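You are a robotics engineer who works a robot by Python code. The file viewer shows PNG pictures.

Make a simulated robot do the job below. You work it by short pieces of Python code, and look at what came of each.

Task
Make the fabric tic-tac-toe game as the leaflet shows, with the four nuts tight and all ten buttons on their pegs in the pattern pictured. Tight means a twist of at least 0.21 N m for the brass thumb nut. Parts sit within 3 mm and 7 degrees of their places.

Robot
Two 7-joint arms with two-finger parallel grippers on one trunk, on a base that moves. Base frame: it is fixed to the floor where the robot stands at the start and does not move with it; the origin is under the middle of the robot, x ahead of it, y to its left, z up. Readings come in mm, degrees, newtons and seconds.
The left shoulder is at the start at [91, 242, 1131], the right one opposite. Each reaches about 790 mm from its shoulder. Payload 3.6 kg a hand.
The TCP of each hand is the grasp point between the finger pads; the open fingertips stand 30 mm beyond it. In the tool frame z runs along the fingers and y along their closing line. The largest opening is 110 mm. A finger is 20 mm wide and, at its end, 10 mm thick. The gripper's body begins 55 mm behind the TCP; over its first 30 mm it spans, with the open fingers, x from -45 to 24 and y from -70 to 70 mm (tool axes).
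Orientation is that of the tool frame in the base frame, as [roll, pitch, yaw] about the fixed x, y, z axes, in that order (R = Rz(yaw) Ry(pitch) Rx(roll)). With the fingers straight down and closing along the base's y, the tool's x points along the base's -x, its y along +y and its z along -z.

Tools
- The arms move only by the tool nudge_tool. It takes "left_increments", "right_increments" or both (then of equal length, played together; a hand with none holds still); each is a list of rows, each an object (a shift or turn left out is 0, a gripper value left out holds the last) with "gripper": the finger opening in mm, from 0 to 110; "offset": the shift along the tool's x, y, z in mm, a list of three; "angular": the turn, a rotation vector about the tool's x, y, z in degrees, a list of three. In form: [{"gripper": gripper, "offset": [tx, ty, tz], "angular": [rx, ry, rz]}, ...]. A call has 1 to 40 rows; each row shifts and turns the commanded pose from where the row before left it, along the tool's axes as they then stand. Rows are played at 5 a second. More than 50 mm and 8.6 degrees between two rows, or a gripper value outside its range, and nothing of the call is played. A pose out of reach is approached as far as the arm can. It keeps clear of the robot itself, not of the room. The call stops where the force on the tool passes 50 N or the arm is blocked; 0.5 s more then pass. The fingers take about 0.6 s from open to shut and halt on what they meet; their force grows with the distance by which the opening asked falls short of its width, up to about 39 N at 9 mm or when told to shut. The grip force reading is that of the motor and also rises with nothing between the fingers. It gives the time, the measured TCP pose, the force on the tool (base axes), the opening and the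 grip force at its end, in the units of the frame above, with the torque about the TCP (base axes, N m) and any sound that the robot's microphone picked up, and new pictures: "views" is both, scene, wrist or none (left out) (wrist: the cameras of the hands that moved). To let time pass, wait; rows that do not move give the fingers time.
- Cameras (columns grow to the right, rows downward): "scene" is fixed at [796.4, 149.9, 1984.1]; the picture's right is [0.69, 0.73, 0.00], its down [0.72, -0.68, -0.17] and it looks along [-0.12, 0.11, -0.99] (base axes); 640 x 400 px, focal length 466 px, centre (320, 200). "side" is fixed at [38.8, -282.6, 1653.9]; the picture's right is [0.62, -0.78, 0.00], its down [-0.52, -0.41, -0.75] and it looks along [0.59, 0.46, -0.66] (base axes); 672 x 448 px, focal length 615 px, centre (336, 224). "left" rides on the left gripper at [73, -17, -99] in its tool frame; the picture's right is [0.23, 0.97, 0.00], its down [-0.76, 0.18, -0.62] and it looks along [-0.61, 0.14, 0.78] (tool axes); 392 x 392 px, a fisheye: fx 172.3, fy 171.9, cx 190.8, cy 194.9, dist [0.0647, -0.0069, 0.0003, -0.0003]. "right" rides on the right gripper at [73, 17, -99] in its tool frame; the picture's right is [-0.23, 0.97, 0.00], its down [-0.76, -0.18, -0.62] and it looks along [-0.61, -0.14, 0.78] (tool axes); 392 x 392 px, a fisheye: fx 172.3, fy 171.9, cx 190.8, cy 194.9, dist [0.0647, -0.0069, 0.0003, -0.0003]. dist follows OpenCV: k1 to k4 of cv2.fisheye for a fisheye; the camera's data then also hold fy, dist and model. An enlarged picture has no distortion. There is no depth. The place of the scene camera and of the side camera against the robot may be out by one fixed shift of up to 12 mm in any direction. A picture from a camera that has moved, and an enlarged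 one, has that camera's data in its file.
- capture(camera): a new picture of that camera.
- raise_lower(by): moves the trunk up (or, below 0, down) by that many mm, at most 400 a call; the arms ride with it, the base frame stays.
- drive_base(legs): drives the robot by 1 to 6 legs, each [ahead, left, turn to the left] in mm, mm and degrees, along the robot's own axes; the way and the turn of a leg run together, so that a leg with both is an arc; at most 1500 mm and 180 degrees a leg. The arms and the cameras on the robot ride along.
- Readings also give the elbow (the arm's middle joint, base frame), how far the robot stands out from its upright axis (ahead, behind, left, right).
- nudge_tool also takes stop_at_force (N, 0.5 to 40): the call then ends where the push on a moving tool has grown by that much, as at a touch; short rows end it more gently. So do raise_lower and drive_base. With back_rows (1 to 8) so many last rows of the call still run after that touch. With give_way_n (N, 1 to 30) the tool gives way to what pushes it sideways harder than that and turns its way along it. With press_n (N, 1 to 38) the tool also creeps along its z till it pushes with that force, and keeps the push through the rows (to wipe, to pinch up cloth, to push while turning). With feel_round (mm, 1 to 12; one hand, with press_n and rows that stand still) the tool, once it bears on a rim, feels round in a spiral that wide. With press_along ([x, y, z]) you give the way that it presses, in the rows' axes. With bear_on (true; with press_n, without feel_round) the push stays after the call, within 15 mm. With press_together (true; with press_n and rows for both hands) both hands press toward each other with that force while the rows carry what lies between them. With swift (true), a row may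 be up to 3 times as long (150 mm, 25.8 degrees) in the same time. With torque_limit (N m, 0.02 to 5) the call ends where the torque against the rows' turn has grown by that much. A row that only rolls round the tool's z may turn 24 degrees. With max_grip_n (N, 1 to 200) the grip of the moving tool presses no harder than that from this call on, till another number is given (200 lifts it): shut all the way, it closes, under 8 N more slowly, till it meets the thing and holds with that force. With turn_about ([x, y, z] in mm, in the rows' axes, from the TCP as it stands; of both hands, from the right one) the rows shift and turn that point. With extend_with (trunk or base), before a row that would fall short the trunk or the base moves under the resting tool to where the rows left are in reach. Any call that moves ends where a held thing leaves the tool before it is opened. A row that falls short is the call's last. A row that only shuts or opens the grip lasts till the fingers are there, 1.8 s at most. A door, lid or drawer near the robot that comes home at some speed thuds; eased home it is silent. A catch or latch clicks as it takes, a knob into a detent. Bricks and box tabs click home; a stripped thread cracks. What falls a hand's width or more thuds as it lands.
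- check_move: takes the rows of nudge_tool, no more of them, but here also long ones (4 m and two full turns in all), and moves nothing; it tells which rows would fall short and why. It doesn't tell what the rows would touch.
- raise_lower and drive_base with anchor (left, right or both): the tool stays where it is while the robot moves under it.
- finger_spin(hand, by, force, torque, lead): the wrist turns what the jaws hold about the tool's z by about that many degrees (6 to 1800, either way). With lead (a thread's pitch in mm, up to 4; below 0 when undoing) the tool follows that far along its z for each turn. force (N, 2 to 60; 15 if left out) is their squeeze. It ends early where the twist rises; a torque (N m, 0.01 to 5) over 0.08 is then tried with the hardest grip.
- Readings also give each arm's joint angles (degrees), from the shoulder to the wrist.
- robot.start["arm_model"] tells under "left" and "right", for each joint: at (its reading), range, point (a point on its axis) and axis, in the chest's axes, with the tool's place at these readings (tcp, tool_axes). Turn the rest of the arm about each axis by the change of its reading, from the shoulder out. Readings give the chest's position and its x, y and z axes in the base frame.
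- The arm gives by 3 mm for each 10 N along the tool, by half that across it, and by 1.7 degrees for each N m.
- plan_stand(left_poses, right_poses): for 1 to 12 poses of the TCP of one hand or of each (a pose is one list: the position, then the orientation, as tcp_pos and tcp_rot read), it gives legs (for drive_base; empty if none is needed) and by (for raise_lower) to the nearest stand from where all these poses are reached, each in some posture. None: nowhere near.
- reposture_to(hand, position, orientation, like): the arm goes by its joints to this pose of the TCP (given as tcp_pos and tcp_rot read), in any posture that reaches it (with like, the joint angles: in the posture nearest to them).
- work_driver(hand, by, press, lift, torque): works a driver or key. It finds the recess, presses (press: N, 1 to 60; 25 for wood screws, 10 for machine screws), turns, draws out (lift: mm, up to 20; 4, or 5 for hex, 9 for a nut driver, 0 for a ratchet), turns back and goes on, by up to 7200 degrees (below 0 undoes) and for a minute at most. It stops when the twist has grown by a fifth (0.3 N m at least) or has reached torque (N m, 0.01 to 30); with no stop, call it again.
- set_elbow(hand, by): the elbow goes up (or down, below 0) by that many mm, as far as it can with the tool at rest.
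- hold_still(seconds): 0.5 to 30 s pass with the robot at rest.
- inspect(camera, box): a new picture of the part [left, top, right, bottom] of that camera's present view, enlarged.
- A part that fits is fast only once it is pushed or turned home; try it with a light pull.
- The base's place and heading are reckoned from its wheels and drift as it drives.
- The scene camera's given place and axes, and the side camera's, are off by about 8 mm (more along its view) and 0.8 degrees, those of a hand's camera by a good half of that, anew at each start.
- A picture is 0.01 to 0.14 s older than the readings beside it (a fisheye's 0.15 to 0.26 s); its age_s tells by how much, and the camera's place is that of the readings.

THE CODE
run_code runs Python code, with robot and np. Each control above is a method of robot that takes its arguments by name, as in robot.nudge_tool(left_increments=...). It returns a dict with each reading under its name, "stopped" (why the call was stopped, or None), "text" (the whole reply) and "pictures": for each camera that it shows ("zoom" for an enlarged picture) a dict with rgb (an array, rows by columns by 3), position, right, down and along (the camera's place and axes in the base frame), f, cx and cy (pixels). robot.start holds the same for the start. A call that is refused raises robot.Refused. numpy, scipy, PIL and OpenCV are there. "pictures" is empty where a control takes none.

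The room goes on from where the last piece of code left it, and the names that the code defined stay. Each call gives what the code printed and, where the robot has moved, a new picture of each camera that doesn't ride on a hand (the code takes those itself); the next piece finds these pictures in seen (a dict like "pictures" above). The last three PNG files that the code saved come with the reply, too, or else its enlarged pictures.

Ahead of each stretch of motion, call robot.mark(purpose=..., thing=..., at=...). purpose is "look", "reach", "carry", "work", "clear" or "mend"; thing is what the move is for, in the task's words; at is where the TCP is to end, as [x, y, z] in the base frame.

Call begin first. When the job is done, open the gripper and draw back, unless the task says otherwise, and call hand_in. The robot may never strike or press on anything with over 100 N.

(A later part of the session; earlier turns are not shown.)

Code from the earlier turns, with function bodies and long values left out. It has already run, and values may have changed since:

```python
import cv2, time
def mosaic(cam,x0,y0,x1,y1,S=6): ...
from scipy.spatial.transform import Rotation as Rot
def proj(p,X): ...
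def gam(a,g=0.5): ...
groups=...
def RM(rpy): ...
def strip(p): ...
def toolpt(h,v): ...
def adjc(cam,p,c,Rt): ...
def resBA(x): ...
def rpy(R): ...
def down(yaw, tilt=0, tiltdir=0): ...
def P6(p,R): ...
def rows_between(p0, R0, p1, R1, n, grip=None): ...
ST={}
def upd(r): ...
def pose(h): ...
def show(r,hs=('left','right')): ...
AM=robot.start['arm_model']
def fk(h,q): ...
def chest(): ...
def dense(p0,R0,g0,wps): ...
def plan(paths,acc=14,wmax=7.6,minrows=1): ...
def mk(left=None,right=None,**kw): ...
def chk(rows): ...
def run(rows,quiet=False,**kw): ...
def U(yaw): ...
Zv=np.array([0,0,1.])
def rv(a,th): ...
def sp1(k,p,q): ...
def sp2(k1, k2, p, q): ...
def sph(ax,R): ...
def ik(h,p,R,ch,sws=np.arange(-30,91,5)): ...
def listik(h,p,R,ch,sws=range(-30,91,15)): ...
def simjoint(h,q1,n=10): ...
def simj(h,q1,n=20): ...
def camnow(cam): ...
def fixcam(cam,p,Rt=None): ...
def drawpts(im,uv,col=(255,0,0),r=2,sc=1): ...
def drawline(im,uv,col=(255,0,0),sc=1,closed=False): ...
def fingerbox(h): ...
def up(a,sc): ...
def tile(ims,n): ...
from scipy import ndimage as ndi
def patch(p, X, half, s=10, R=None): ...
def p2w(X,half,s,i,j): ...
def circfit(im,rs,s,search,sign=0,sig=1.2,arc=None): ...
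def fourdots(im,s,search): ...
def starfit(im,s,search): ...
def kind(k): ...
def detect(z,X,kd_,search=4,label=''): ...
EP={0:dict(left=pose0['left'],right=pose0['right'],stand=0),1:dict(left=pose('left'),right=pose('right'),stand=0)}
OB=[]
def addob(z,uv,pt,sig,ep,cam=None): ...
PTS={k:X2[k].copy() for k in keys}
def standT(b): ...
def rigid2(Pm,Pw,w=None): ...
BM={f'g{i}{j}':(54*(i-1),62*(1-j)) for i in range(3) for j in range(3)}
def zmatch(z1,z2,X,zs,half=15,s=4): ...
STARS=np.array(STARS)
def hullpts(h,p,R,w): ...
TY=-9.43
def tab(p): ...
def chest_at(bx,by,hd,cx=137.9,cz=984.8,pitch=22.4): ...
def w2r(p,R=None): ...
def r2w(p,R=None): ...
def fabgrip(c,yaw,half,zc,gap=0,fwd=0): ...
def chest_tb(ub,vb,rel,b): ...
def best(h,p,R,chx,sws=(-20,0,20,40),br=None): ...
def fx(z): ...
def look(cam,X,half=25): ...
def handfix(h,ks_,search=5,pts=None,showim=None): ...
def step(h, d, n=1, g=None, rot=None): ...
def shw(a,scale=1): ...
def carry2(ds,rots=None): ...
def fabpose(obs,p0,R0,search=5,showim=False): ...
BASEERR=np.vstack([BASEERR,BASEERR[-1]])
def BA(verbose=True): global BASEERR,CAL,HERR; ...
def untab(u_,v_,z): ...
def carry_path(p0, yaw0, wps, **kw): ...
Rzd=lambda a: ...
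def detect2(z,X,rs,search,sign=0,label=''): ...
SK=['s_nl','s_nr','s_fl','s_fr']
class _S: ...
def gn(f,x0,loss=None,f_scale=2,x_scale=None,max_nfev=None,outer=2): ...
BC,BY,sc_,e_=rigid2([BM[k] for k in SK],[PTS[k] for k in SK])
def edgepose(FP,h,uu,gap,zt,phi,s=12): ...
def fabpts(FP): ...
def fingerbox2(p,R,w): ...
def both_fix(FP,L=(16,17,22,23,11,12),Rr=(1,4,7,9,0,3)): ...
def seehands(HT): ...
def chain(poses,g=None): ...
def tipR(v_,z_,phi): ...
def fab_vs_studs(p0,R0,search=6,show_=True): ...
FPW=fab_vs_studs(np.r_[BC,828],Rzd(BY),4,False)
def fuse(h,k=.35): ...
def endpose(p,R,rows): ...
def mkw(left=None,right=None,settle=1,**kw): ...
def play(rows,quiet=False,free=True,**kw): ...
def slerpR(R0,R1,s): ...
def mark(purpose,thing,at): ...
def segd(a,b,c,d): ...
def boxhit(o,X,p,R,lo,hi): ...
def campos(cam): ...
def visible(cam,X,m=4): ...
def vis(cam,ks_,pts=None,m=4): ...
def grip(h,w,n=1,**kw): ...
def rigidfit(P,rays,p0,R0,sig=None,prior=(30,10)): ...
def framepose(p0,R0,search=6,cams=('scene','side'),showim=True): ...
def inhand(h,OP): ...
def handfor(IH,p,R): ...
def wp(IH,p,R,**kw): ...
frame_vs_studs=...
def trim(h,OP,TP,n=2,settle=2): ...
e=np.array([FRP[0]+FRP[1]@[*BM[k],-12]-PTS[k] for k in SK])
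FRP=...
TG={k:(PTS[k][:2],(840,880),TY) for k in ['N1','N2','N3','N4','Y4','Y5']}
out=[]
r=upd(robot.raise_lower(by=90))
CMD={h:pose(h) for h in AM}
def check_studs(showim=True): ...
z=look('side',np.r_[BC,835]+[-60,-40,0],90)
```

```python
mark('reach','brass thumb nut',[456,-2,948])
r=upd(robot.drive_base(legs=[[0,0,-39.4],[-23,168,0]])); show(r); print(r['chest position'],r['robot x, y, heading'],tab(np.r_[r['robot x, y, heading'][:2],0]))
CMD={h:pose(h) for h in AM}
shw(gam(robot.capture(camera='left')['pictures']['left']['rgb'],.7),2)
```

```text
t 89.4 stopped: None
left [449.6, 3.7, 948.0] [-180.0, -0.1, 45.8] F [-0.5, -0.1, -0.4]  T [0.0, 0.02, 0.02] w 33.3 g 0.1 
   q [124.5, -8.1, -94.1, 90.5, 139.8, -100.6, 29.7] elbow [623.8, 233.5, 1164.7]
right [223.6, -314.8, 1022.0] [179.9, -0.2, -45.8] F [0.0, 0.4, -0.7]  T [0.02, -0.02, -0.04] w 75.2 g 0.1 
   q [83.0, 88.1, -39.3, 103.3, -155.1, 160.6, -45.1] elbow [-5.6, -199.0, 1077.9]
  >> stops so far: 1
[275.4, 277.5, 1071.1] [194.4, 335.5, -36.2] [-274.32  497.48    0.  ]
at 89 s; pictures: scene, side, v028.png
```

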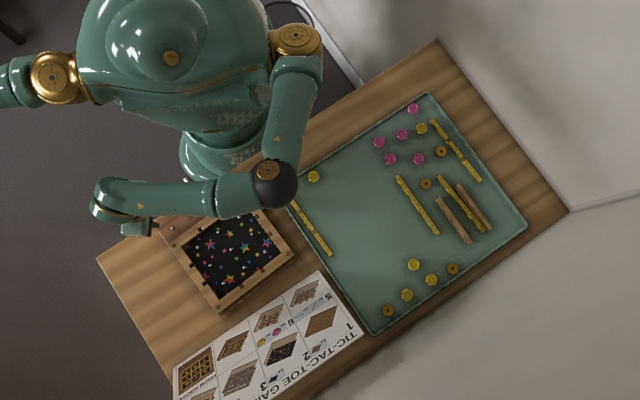

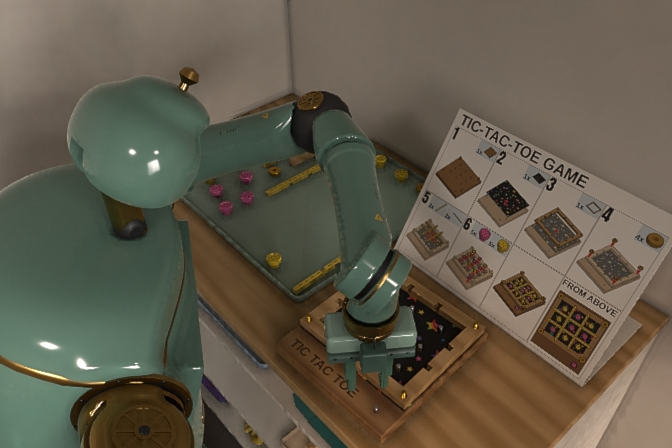

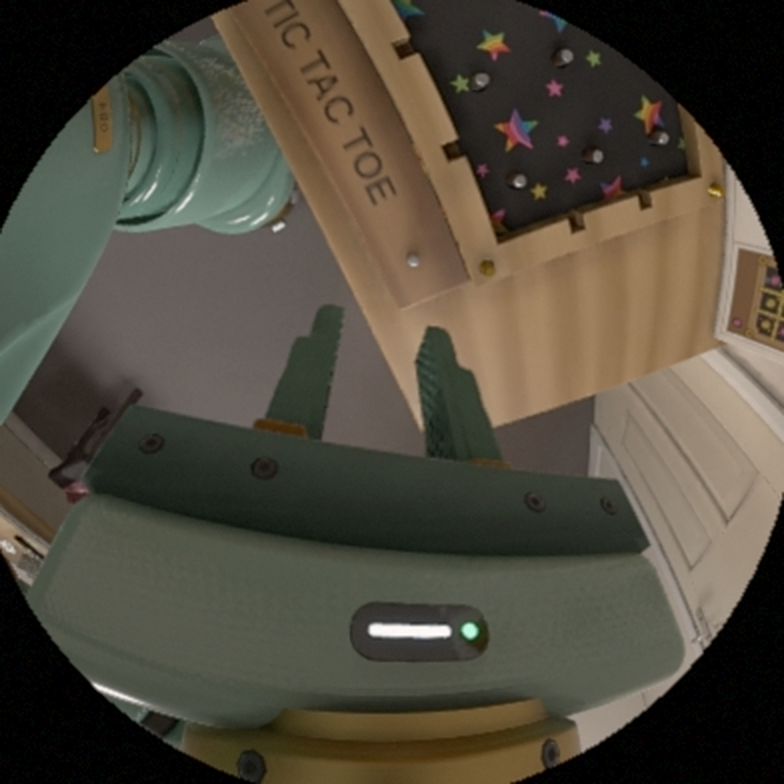

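```python
BASEERR=np.vstack([BASEERR,BASEERR[-1]]); STAND=3; EP[5]=dict(left=pose('left'),right=pose('right'),stand=3)
SV=[2,3,5,6,7,8,9,10,11,12,13,14,16,17,18,20,21]
for i in SV: PTS[f'sc_{i}']=FPW[0]+FPW[1]@np.r_[STARS[i],0]
_kind=kind
def kind(k): return 'star' if k[:3] in('sc_','sb_') else _kind(k)
SC=[f'sc_{i}' for i in SV]; ims=[]
def starok(d,k): return 2.5<d['r']<3.1 if int(k.split('_')[1]) in(0,7,10,14,19,21) else 3.75<d['r']<4.3
for cam in('scene','side','left'):
    for k in vis(cam,SC):
        d=detect(look(cam,PTS[k],24),PTS[k],'star',3 if cam!='left' else 9,k)
        if starok(d,k) and not(cam=='side' and k in('sc_12','sc_20')): addob(d['z'],d['uv'],k,.15,5); ims.append(cv2.resize(d['im'],(170,170))); print(cam,k,d['W']-PTS[k]) if cam=='left' else 0
shw(tile(ims,10))
```

```text
left sc_7 [3.81 9.11 0.  ]
left sc_9 [3.11 8.89 0.  ]
left sc_11 [2.3  8.68 0.  ]
left sc_13 [3.21 8.28 0.  ]
left sc_14 [2.85 8.39 0.  ]
left sc_18 [3.05 7.87 0.  ]
left sc_20 [1.64 7.97 0.  ]
left sc_21 [2.42 7.56 0.  ]
at 89 s; pictures: v029.png
```

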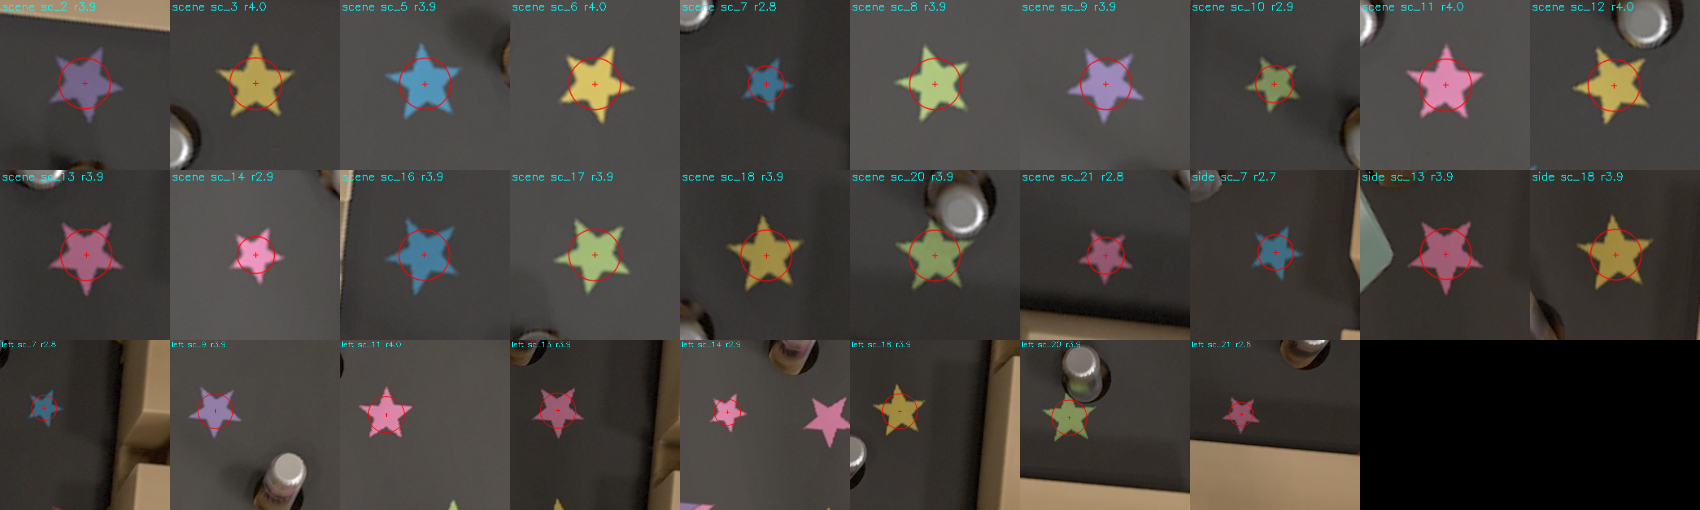

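```python
for o in OB:
    if isinstance(o['pt'],str) and o['pt']=='Y2': o['pt']='Y2o'
PTS['Y2o']=np.array([610.8,326.8,824.6]); groups[1]=[k if k!='Y2' else 'Y2o' for k in groups[1]]
groups.append(SC)
for k in vis('left',['s_nr','s_fr']):
    d=detect2(look('left',PTS[k]+[2.5,8,0],20),PTS[k]+[2.5,8,0],[3.0],4,0,k); addob(d['z'],d['uv'],k,.25,5); print(k,d['W']-PTS[k])
BA()
BC,BY,sc_,e_=rigid2([BM[k] for k in SK],[PTS[k] for k in SK]); print('board',BC,BY,sc_,[PTS[k][2].round(1) for k in SK],PTS['sc_11'])
def nutfit(z,X,search=4,s=10):
    """centre and turn of the 12-sided nut's top face; the angle is that of a flat's normal"""
    q=fx(z); half=17+search; im=patch(q,X,half,s); _,ci,cj,r_=circfit(im,[4.0,4.2],s,search,0)
    g=ndi.gaussian_filter(np.log(im.astype(float)+12),(1,1,0)); gy=np.gradient(g,axis=0); gx=np.gradient(g,axis=1); best=(-1,)
    t=np.linspace(-3,3,9)
    for a0 in np.arange(0,30,1.):
        a=np.radians(a0+30*np.arange(12))[:,None]
        for ap in np.arange(12.6,14.7,.15):
            x=ap*np.cos(a)-t*np.sin(a); y=ap*np.sin(a)+t*np.cos(a); ii=ci-x*s; jj=cj-y*s
            d=np.stack([-(ndi.map_coordinates(gy[...,k],[ii,jj],order=1)*np.cos(a)+ndi.map_coordinates(gx[...,k],[ii,jj],order=1)*np.sin(a)) for k in range(3)],-1)
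            v=np.sqrt(np.linalg.norm(d.mean(1),axis=-1)).mean()
            if v>best[0]: best=(v,a0,ap)
    _,a0,ap=best; a=np.radians(a0+15+30*np.arange(12)); v=gam(im,.6).copy(); rr=ap/np.cos(np.pi/12)
    drawline(v,np.c_[cj-rr*np.sin(a)*s+.5,ci-rr*np.cos(a)*s+.5],closed=True); cv2.circle(v,(int(cj*16),int(ci*16)),int(r_*s*16),(255,0,0),1,cv2.LINE_AA,4)
    return p2w(X,half,s,ci,cj),a0,ap,v
NUT={}; ims=[]
for k in['N1','N2','N3','N4']:
    W_,a0,ap,v=nutfit(look('scene',PTS[k],24),PTS[k]); NUT[k]=a0; ims.append(v); print(k,PTS[k],W_-PTS[k],a0,round(ap,2),tab(PTS[k]))
shw(tile(ims,4))
z=look('side',PTS['s_nr']-[0,0,7],14); shw(gam(z['rgb'],.7),1.5); print(z['f'],np.linalg.norm(z['position']-PTS['s_nr']))
```

```text
s_nr [3.32 7.12 0.  ]
rms 0.37
[[-1.04  6.63  0.04  0.71 -0.63 -0.46]
 [-1.14  1.32 -3.89  0.29  0.12  0.35]
 [-2.86 -0.19  0.48  0.1   0.26 -0.  ]
 [ 2.99 -1.18  0.66 -0.32 -0.24 -0.16]]
base [[ -1.73  -2.95  -0.02]
 [ -0.54  -1.78  -0.13]
 [ -0.28 -10.52  -1.05]]
(1, 'right') [-0.51 -0.96  0.11 -0.03 -0.03 -0.  ]
(2, 'left') [ 0.46  0.25  0.22  0.03  0.01 -0.03]
(2, 'right') [-0.47 -0.27  0.08  0.03  0.    0.05]
(3, 'left') [-0.25  1.55  0.41  0.02  0.   -0.  ]
(3, 'right') [-0.15 -0.46  0.23  0.   -0.01  0.01]
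(4, 'left') [ 0.74  0.73 -0.15 -0.02 -0.   -0.  ]
(4, 'right') [-0.3  -2.16  0.75 -0.1   0.09 -0.05]
(5, 'left') [-0.   -0.04 -0.26 -0.    0.01 -0.01]
  worst right 1 ('tool', 'right', array([10. , 28.8, 30. ])) 0.78 mm
  worst side 1 ('tool', 'right', array([-10. , -28.8,  30. ])) 1.33 mm
  worst side 0 s_fl 0.29 mm
  worst right 4 g01 0.8 mm
board [607.71  63.19] -6.173368505610002 0.9998649422660139 [np.float64(854.2), np.float64(854.0), np.float64(854.0), np.float64(854.1)] [596.54  47.78 828.61]
N1 [790.13 623.4  818.93] [-0.02 -0.08  0.  ] 3.0 13.5 [266.19 879.09 818.93]
N2 [822.93 533.78 818.95] [-0.02 -0.1   0.  ] 5.0 13.5 [313.24 796.06 818.95]
N3 [978.51 238.37 818.93] [ 0.02 -0.05  0.  ] 23.0 13.5 [515.11 530.13 818.93]
N4 [1018.82  427.01  818.91] [ 0.   -0.02  0.  ] 9.0 13.5 [523.97 722.82 818.91]
9847.0 959.6343443545973
at 89 s; pictures: v030.png, v031.png
```

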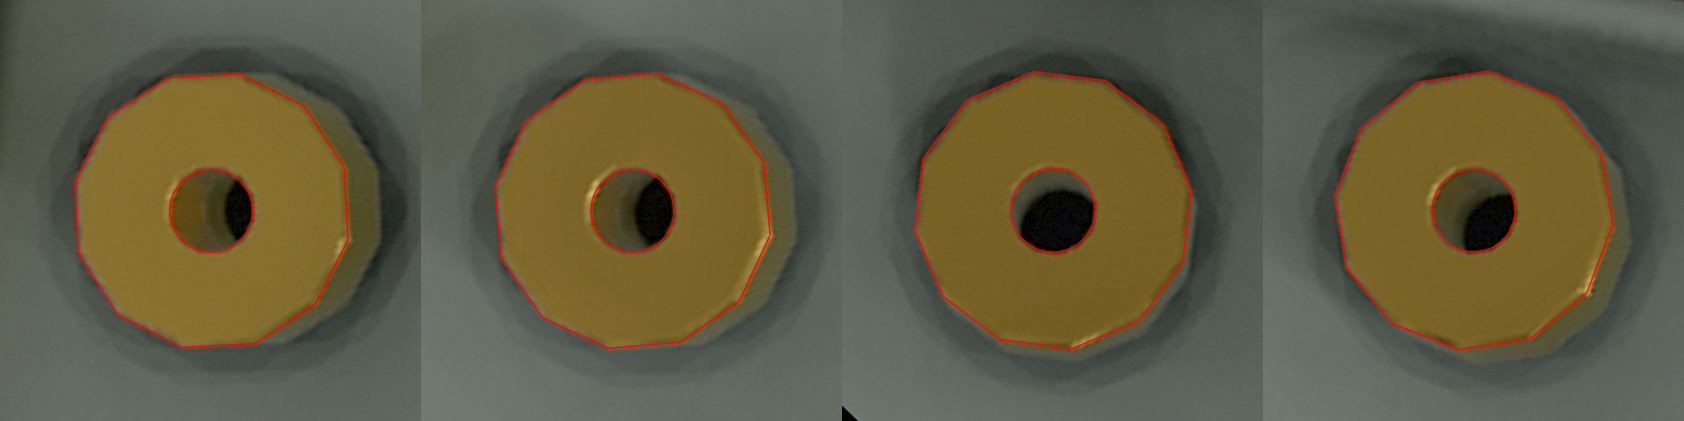

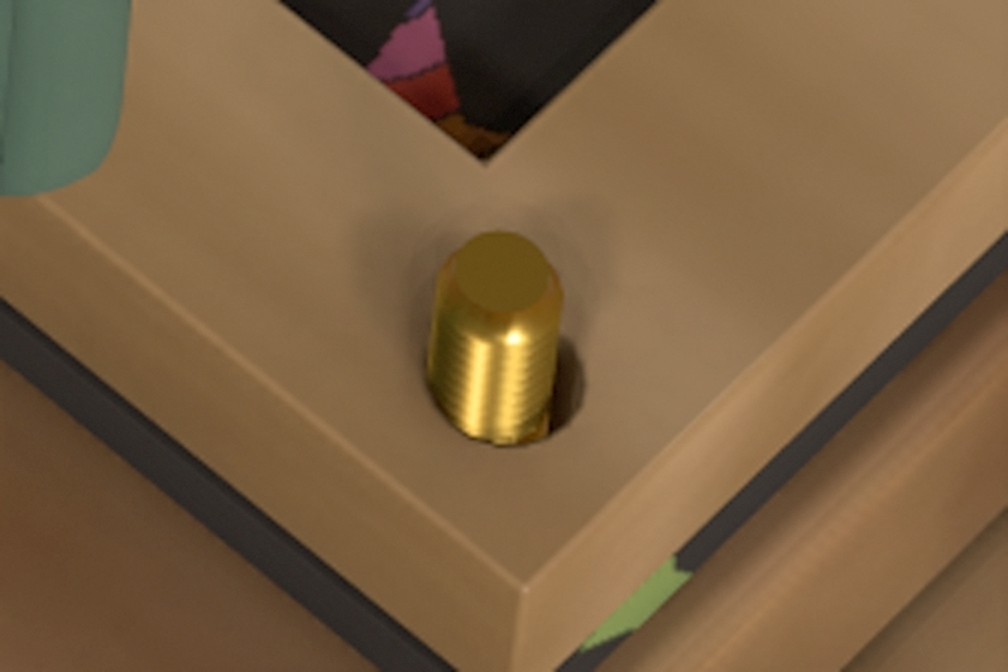

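```python
MS3=dict(mosaic('scene',270,80,535,340),cam='scene',Rt=None)
Xc=untab(330,700,815.5); RT=Rzd(TY); im=gam(patch(fx(MS3),Xc,260,3,RT),.6).copy()
for u_ in range(100,600,50):
    i=int((260-(u_-330))*3); cv2.line(im,(0,i),(im.shape[1],i),(0,200,200),1); cv2.putText(im,str(u_),(2,i-2),0,.5,(255,255,0),1)
for v_ in range(450,1000,50):
    j=int((260-(v_-700))*3); cv2.line(im,(j,0),(j,im.shape[0]),(0,200,200),1); cv2.putText(im,str(v_),(j+2,14),0,.5,(255,255,0),1)
shw(im)
```

```text
at 89 s; pictures: v032.png
```

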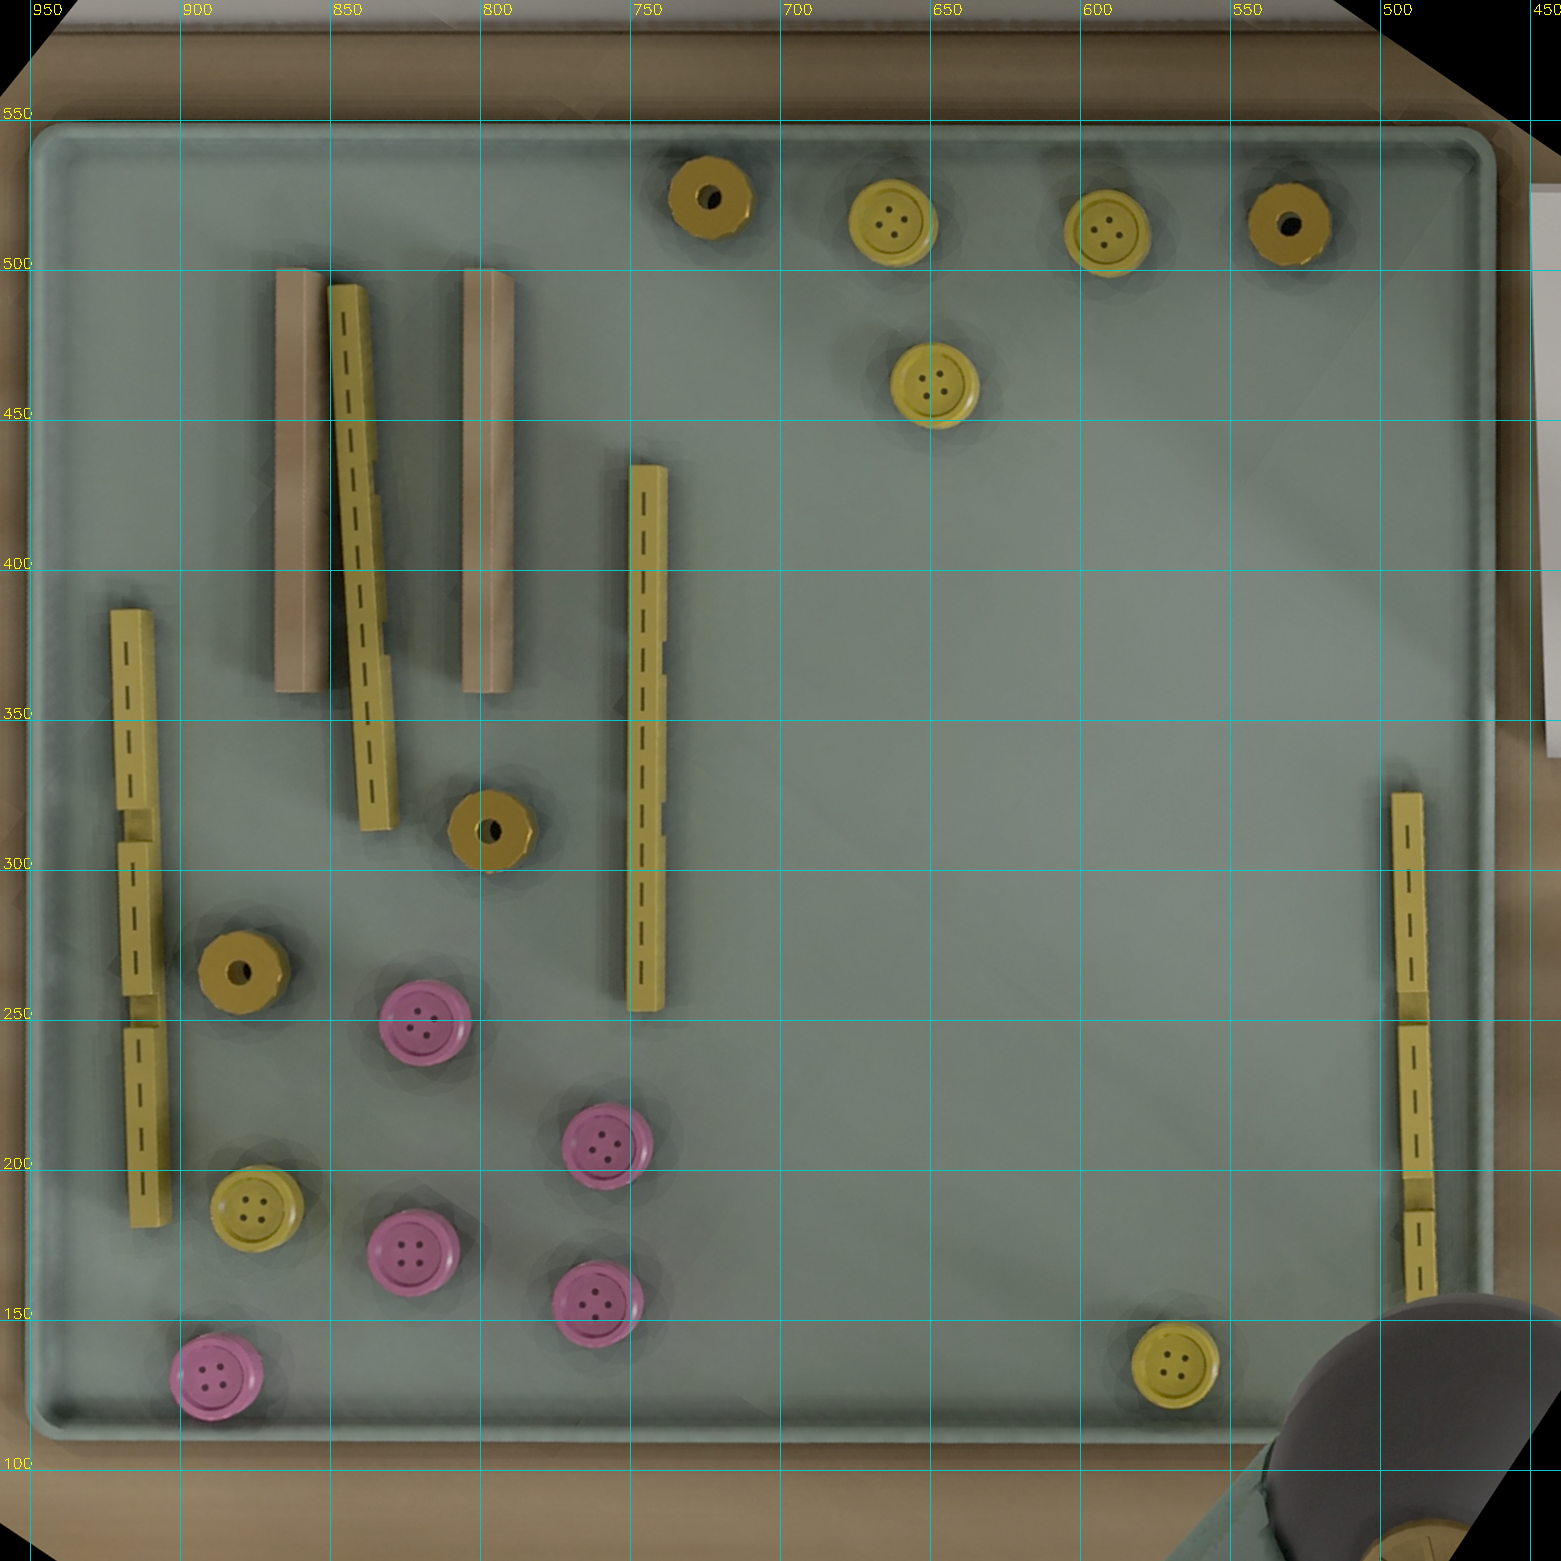

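```python
def t2w(u_,v_): return untab(u_,v_,0)[:2]
STR={'S1':(t2w(119.3,485.2),t2w(325.3,491.2)),'S2':(t2w(181,912.3),t2w(387,918.3)),'S3':(t2w(253,746.4),t2w(435,745.5)),'S4':(t2w(313.3,835.3),t2w(495,846))}
BEAR=[(t2w(359,797),t2w(500,796.7)),(t2w(359,859),t2w(500,859))]
ONTRAY={'N1','N2','N3','N4','P1','P2','P3','P4','P5','Y1','Y2','Y3','Y4','Y5','S1','S2','S3','S4'}
def rectd(P,a,b,hw):
    L=np.linalg.norm(b-a); e=(b-a)/L; n=np.array([-e[1],e[0]]); q=np.abs(np.c_[(P-(a+b)/2)@e,(P-(a+b)/2)@n])-[L/2,hw]
    return np.linalg.norm(np.maximum(q,0),axis=1)+np.minimum(q.max(1),0)
def room(c,yaw,w,skip,zt=808):
    u_,v_=U(yaw); P=np.array([c[:2]+a*u_[:2]+s*b*v_[:2] for s in(1,-1) for a in np.linspace(-10,10,5) for b in np.linspace(w/2,w/2+10,3)]); d={}
    for k in ONTRAY-{skip}:
        if k[0]=='S':
            if zt<817: d[k]=rectd(P,*STR[k],5).min()
        else: d[k]=np.linalg.norm(P-PTS[k][:2],axis=1).min()-14.2
    for i,b in enumerate(BEAR): d[f'bearer{i}']=rectd(P,*b,5.5).min()
    if zt<814:
        T=np.array([tab(np.r_[p,0])[:2] for p in P]); d['rim']=min(T[:,0].min()-116,541-T[:,0].max(),T[:,1].min()-469,944-T[:,1].max())
    k=min(d,key=d.get); return round(d[k],1),k
for k in NUT: print(k,[(a,room(PTS[k],a,39,k)) for a in NUT[k]+30*np.arange(-3,3)])
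def pickpath(c,R,w,zs=895,first=None,hov=24):
    p0,R0=r2w(*CMD['left']); W=list(first or [])
    W+=[dict(p=np.r_[c[:2],zs],R=R,g=w,r=45),dict(p=c+[0,0,hov],v=26,r=0),dict(p=c,v=9)]
    return W
gp=np.r_[PTS['N2'][:2],838.6]; gR=down(35)
rows=mkw(left=pickpath(gp,gR,39,905),settle=2); ok=chk(rows)
listik('left',*w2r(gp,gR),chest(),range(-20,41,20))
```

```text
N1 [(np.float64(-87.0), (np.float64(15.3), 'S2')), (np.float64(-57.0), (np.float64(3.8), 'S2')), (np.float64(-27.0), (np.float64(-0.5), 'S2')), (np.float64(3.0), (np.float64(-0.2), 'S2')), (np.float64(33.0), (np.float64(1.8), 'S2')), (np.float64(63.0), (np.float64(11.5), 'S2'))]
N2 [(np.float64(-85.0), (np.float64(14.7), 'bearer0')), (np.float64(-55.0), (np.float64(7.2), 'S4')), (np.float64(-25.0), (np.float64(3.8), 'S4')), (np.float64(5.0), (np.float64(3.3), 'S4')), (np.float64(35.0), (np.float64(14.2), 'S4')), (np.float64(65.0), (np.float64(14.7), 'bearer0'))]
N3 [(np.float64(-67.0), (np.float64(-4.4), 'rim')), (np.float64(-37.0), (np.float64(3.4), 'rim')), (np.float64(-7.0), (np.float64(14.6), 'rim')), (np.float64(23.0), (np.float64(1.6), 'rim')), (np.float64(53.0), (np.float64(-4.9), 'rim')), (np.float64(83.0), (np.float64(-4.0), 'rim'))]
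N4 [(np.float64(-81.0), (np.float64(-14.1), 'rim')), (np.float64(-51.0), (np.float64(-10.0), 'rim')), (np.float64(-21.0), (np.float64(1.3), 'rim')), (np.float64(9.0), (np.float64(-1.8), 'rim')), (np.float64(39.0), (np.float64(-11.7), 'rim')), (np.float64(69.0), (np.float64(-13.9), 'rim'))]
31 rows: every row is in reach
  sw -20 [ -11.   69.   37.  109.  122. -130.  125.] margin 34 j 6 elbow [589. 716. 968.]
  sw -20 [ -11.   69.   37.  109. -153.  130. -149.] margin 11 j 5 elbow [589. 716. 968.]
  sw -20 [ 169.  111. -143.  109.  122. -130.  125.] margin 1 j 1 elbow [589. 716. 968.]
  sw -20 [ 169.  111. -143.  109. -153.  130. -149.] margin 1 j 1 elbow [589. 716. 968.]
  sw 0 [ -56.   79.   68.  109.  119. -105.  114.] margin 10 j 1 elbow [ 593.  731. 1046.]
  sw 0 [ -56.   79.   68.  109. -128.  105. -132.] margin 10 j 1 elbow [ 593.  731. 1046.]
  sw 0 [ 124.  101. -112.  109.  119. -105.  114.] margin 35 j 4 elbow [ 593.  731. 1046.]
  sw 0 [ 124.  101. -112.  109. -128.  105. -132.] margin 35 j 4 elbow [ 593.  731. 1046.]
  sw 20 [ 48. 104. -50. 109. 120. -83. 105.] margin 35 j 4 elbow [ 603.  719. 1123.]
  sw 20 [  48.  104.  -50.  109. -108.   83. -123.] margin 35 j 4 elbow [ 603.  719. 1123.]
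  sw 40 [ 17. 116. -34. 109. 126. -63.  94.] margin 31 j 2 elbow [ 618.  682. 1191.]
  sw 40 [  17.  116.  -34.  109.  -88.   63. -121.] margin 31 j 2 elbow [ 618.  682. 1191.]
at 89 s; pictures: scene, side
```

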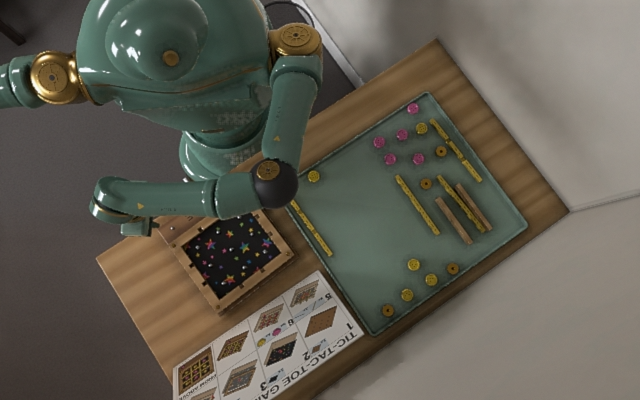

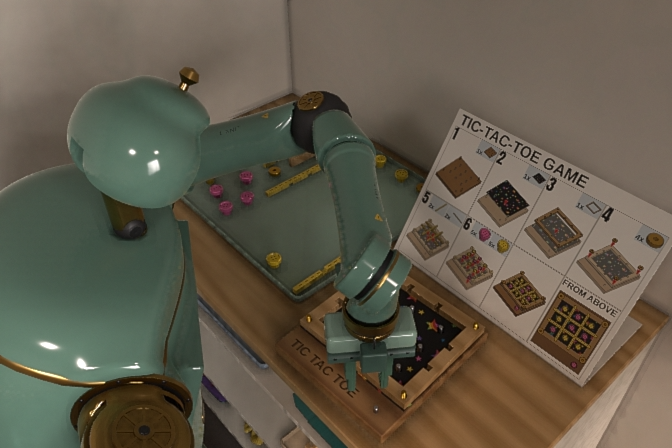

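```python
def chkseq(seq,h='left',verbose=True):
    """seq of world poses, each leg in a few long rows"""
    rows=[]; p,R=CMD[h]; n=max(1,min(4,40//len(seq)))
    for p1,R1 in seq:
        p1,R1=w2r(p1,R1); rows+=rows_between(p,R,p1,R1,n); p,R=p1,R1
    t=robot.check_move(**{h+'_increments':rows})['text']
    if verbose: print(f'({n} rows a leg)',t)
    return t.startswith('every')
gR=down(-85); up_=lambda p,z: np.r_[p[:2],z]
chkseq([(np.array([680,210,920.]),down(-110)),(up_(gp,900),gR),(gp,gR),(up_(gp,900),gR),(up_(PTS['s_fl'],900),down(-20)),(up_(PTS['s_fl'],872),down(-20)),(up_(PTS['s_fl'],872),down(-140)),(up_(PTS['s_fl'],872),down(-260))])
rows=mkw(left=pickpath(gp,gR,39,900,first=[dict(p=[660,200,925],R=down(-112),r=120)]),settle=2)
mark('reach','brass thumb nut',gp)
if chk(rows):
    r=play(rows); print(ST['left_elbow'])
    print(vis('left',['N1','N2','P5','P4','P2','Y1','P3','P1']))
    z=look('left',PTS['N2'],30); W_,a0,ap,v=nutfit(z,PTS['N2'],5); print(W_-PTS['N2'],a0,ap); shw(tile([gam(z['rgb'],.6),v],2))
```

```text
(4 rows a leg) every row is in reach
24 rows: every row is in reach
t 94.3 left at [820.93 532.39 842.3 ] [179.8, -0.1, 95.9] err [-1.97 -1.43  3.7 ] F [0.14, -0.44, -0.09] T [0.01, 0.03, 0.02] w 39.3 g 0.0 q [ 125.  102. -112.  110.  119. -107.   -5.]
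[588.9, 731.2, 1041.2]
['N1', 'N2', 'P5', 'P4', 'P3']
[-0.9  0.3  0. ] 5.0 12.9
at 94 s; pictures: scene, side, v033.png
```

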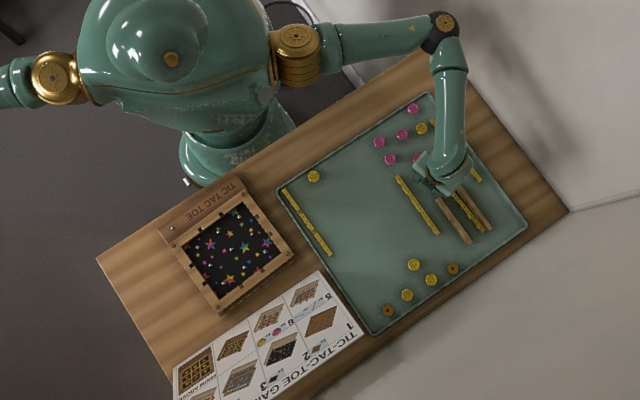

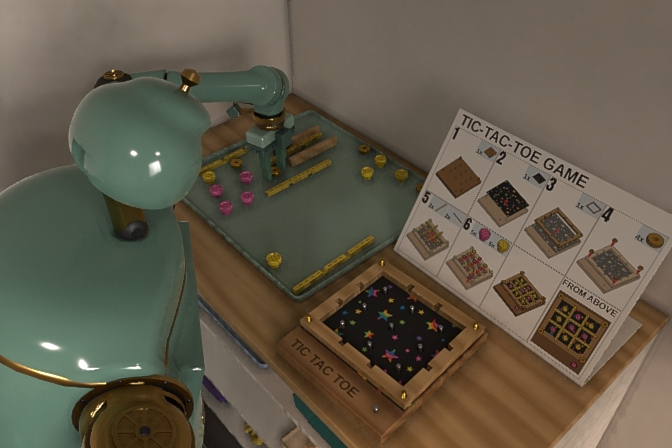

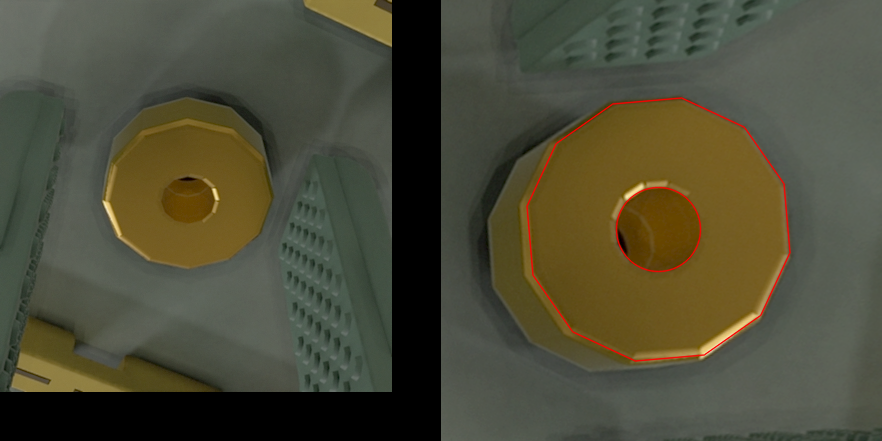

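```python
def addepoch(ks_,h='left',search=5):
    e=max(EP)+1; EP[e]=dict(left=pose('left'),right=pose('right'),stand=STAND); ims=[]
    for k in ks_:
        d=detect(look(h,PTS[k],22),PTS[k],kind(k),search,k)
        good=(kind(k)=='btn' and abs(d['r']-4.25)<.25) or (kind(k)=='star' and starok(d,k)) or kind(k)=='nut'
        if good: addob(d['z'],d['uv'],k,.15 if kind(k)!='nut' else .35,e)
        ims.append(d['im'])
    shw(tile(ims,7)); return e
e=addepoch(['N1','N2','P5','P4','P3']); BA(False); print(BASEERR[3],HERR[e,'left'],HERR[5,'left'])
def truepose(e,h='left'):
    p,R=EP[e][h]; he=HERR[e,h]; return r2w(p+he[:3],Rot.from_rotvec(np.radians(he[3:])).as_matrix()@R)
p,R=truepose(e); print('true',p,'to go',gp-p,'cmd',r2w(CMD['left'][0]),rpy(R),rpy(gR))
```

```text
[ -0.03 -10.22  -1.06] [ 0.17  0.3   1.19 -0.    0.01 -0.01] [-0.17 -0.35 -0.34 -0.01  0.02 -0.  ]
true [821.43 532.94 843.49] to go [ 1.5   0.84 -4.89] cmd [822.55 533.55 839.9 ] [179.81  -0.1   94.83] [180.   0.  95.]
at 94 s; pictures: v034.png
```

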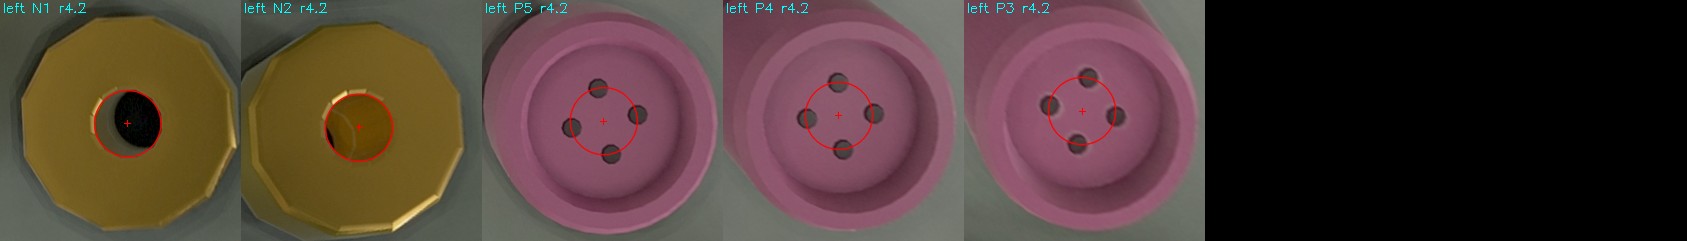

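```python
KP={}
def kreset(h,sp=1.0,sr=.2): KP[h]=np.diag([sp]*3+[np.radians(sr)]*3)**2
def skew(a): return np.array([[0,-a[2],a[1]],[a[2],0,-a[0]],[-a[1],a[0],0]])
def kmove(h,d):
    F=np.eye(6); F[:3,3:]=-skew(d); KP[h]=F@KP[h]@F.T+np.diag([.15]*3+[np.radians(.01)]*3)**2
def kupd(h,p,R,sp=1.3,sr=.2):
    pc,Rc=CMD[h]; y=np.r_[p-pc,Rot.from_matrix(R@Rc.T).as_rotvec()]; K=KP[h]@np.linalg.inv(KP[h]+np.diag([sp]*3+[np.radians(sr)]*3)**2); x=K@y
    KP[h]=(np.eye(6)-K)@KP[h]; CMD[h]=(pc+x[:3],Rot.from_rotvec(x[3:]).as_matrix()@Rc); return y[:3]
def play(rows,quiet=False,free=True,**kw):
    r=run(rows,quiet=True,**kw)
    for h,v in rows.items():
        p1,R1=endpose(*CMD[h],v); kmove(h,p1-CMD[h][0]); e=None
        if r['stopped'] or 'press_n' in kw:
            turned=any(np.linalg.norm(x.get('angular',[0]))>.05 for x in v)
            if r['stopped'] and (turned or 'now the measured' in r['stopped']): CMD[h]=pose(h); kreset(h)
            else: CMD[h]=(pose(h)[0],R1); KP[h][:3,3:]=0; KP[h][3:,:3]=0; KP[h][:3,:3]=np.eye(3)*1.5**2
        else:
            CMD[h]=(p1,R1); e=kupd(h,*pose(h)) if free else pose(h)[0]-p1
        if not quiet: print(f"t {r['t']} {h} at",r2w(pose(h)[0]),r[h+'_tcp_rot'],'err',e,'F',r.get(h+'_mean force',r[h+'_contact_force']),'T',r[h+'_wrist_torque'],'w',r[h+'_gripper_width'],'g',r[h+'_grasp_force'],'q',np.round(r[h+'_joint angles']))
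    ex=[l for l in r['text'].split('\n') if not l.startswith(('t:','left_','right_','left joints','right joints','trunk travel','robot x','stands out','chest','stops so far'))]
    if ex: print('  >>',' | '.join(ex))
    return r
CMD['left']=w2r(gp,gR); kreset('left'); kreset('right'); kmove('left',gp-np.array([450,-4,948]))
kupd('left',*w2r(p,R),sp=1.0); print(r2w(CMD['left'][0])-gp,rpy(r2w(*CMD['left'])[1]))
rows=mkw(left=[dict(p=gp,R=gR,v=5)],settle=1); r=play(rows)
p,R=handfix('left',['P5','P4','P3','N1'],3); print('to go',gp-p)
if abs((gp-p)[2])<1.3:
    mark('carry','brass thumb nut',up_(PTS['s_fl'],885)); r=grip('left',0,max_grip_n=20)
```

```text
[-0.6  -0.23  3.98] [179.81  -0.19  95.  ]
t 95.0 left at [822.45 532.42 837.8 ] [-179.8, 0.2, 95.8] err [-0.46 -1.37 -0.8 ] F [-0.2, 0.0, -0.1] T [-0.02, 0.0, 0.02] w 39.3 g 0.0 q [ 124.  102. -112.  110.  119. -106.   -6.]
left true-read [ 0.13 -0.28 -0.54  0.15 -0.29  0.  ] res [0.1  0.01 0.06 0.06]
to go [0.35 1.65 1.34]
at 95 s; pictures: scene, side, 875_zoom.png, 876_zoom.png, 877_zoom.png
```

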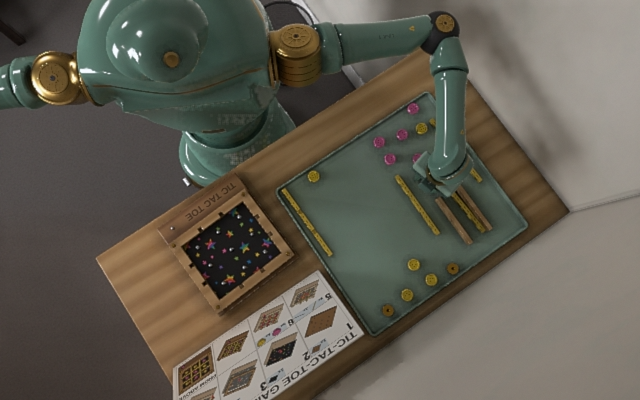

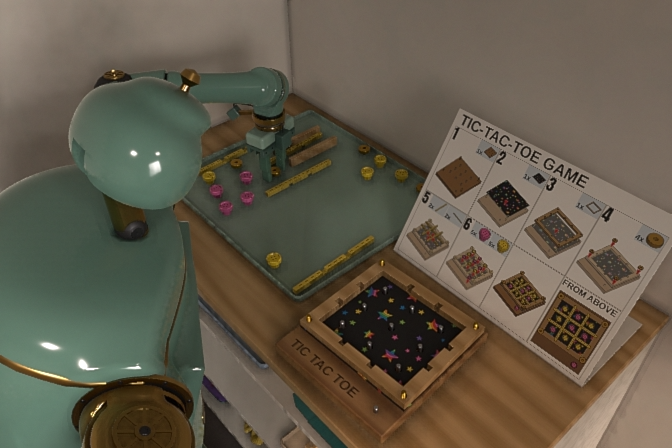

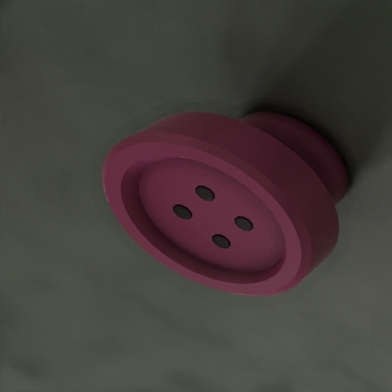

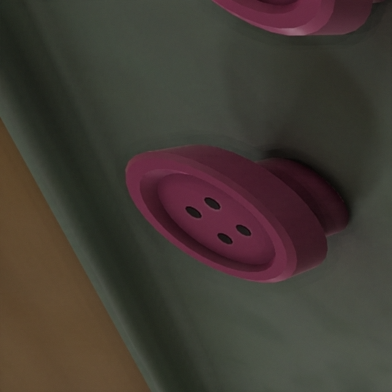

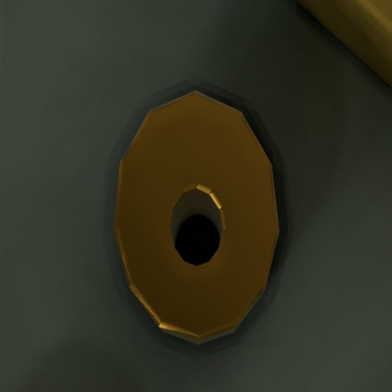

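```python
kupd('left',*w2r(p,R),sp=1.0)
mark('carry','brass thumb nut',up_(PTS['s_fl'],890))
r=play({'left':step('left',[0,1,1],1)+[{'gripper':0.}]},free=False,max_grip_n=20)
def carrypath(c,R,zt=900,via=None,lift=14,v=44):
    p0,R0=r2w(*CMD['left'])
    W=[dict(p=p0+[0,0,lift],v=12,r=0),dict(p=up_(p0,zt),R=slerpR(R0,R,.08),v=26,r=35)]
    if via is not None: W.append(dict(p=via,R=slerpR(R0,R,.55),r=80,v=v))
    return W+[dict(p=up_(c,zt),R=R,r=14,v=v),dict(p=c,v=7)]
sp=up_(PTS['s_fl'],890); sR=down(15)
rows=mkw(left=carrypath(sp,sR,903),settle=2)
def nut_in_hand(showim=True):
    """top-face centre of the held nut in tool axes, from its edges in the hand camera"""
    p,R=r2w(*pose('left')); Rn=R@NIH[1]; X=p+R@NIH[0]; z=look('left',X,21); q=fx(z)
    g=ndi.gaussian_filter(np.log(z['rgb'].astype(float)+10),(.9,.9,0)); gy=np.gradient(g,axis=0); gx=np.gradient(g,axis=1)
    th=np.linspace(0,2*np.pi,48,endpoint=False); cir=np.c_[np.cos(th),np.sin(th),0*th]
    a=np.radians(30*np.arange(12)); nrm=np.c_[np.cos(a),np.sin(a),0*a]; tg_=np.c_[-np.sin(a),np.cos(a),0*a]; t=np.linspace(-2.6,2.6,5)
    def model(ap): return (nrm[:,None]*ap+tg_[:,None]*t[None,:,None]).reshape(-1,3),np.repeat(nrm,5,0)
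    P1,N1_=model(12.85); Pm=np.vstack([P1,cir*4.75]); Nm=np.vstack([N1_,cir])
    def sc_(x):
        Rr=Rn@rv(Zv,np.radians(x[3])); W_=X+Rn@x[:3]+Pm@Rr.T; uv=proj(q,W_)-.5; n=proj(q,W_+.1*Nm@Rr.T)-.5-uv; n/=np.linalg.norm(n,axis=1)[:,None]
        d=np.stack([ndi.map_coordinates(gx[...,k],[uv[:,1],uv[:,0]],order=1)*n[:,0]+ndi.map_coordinates(gy[...,k],[uv[:,1],uv[:,0]],order=1)*n[:,1] for k in range(3)],-1)
        return np.sqrt(np.linalg.norm(d,axis=1)).mean()
    return z,q,X,Rn,Pm,sc_
NIH=(np.array([0,0,19.3]),np.diag([-1.,1,-1]))
if chk(rows):
    r=play(rows)
    z=look('left',r2w(pose('left')[0])-[0,0,19],21); shw(gam(z['rgb'],.6),2.4)
    print(vis('left',SC),vis('side',SC),visible('side',r2w(pose('left')[0])-[0,0,19]))
    shw(gam(look('side',PTS['s_fl']+[0,0,8],32)['rgb'],.6),1.4)
```

```text
t 96.1 left at [823.48 534.3  838.2 ] [-179.8, 0.2, 95.8] err [ 0.53  0.42 -0.67] F [0.1, 1.2, 0.3] T [0.03, 0.02, -0.03] w 26.4 g 18.5 q [ 128.  102. -115.  109.  119. -107.   -6.]
21 rows: every row is in reach
t 100.4 left at [711.88 157.2  889.4 ] [180.0, 0.2, -163.9] err [ 1.51  0.55 -0.6 ] F [0.09, 0.32, -0.86] T [0.05, 0.02, -0.02] w 26.1 g 17.3 q [ 124.   38. -112.  107.  128.  -91.  144.]
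['sc_2', 'sc_3', 'sc_5', 'sc_6', 'sc_10', 'sc_12', 'sc_16'] ['sc_2', 'sc_3', 'sc_5', 'sc_6', 'sc_7', 'sc_8', 'sc_9', 'sc_10', 'sc_11', 'sc_12', 'sc_13', 'sc_14', 'sc_16', 'sc_17', 'sc_18', 'sc_20', 'sc_21'] False
at 100 s; pictures: scene, side, v035.png, v036.png
```

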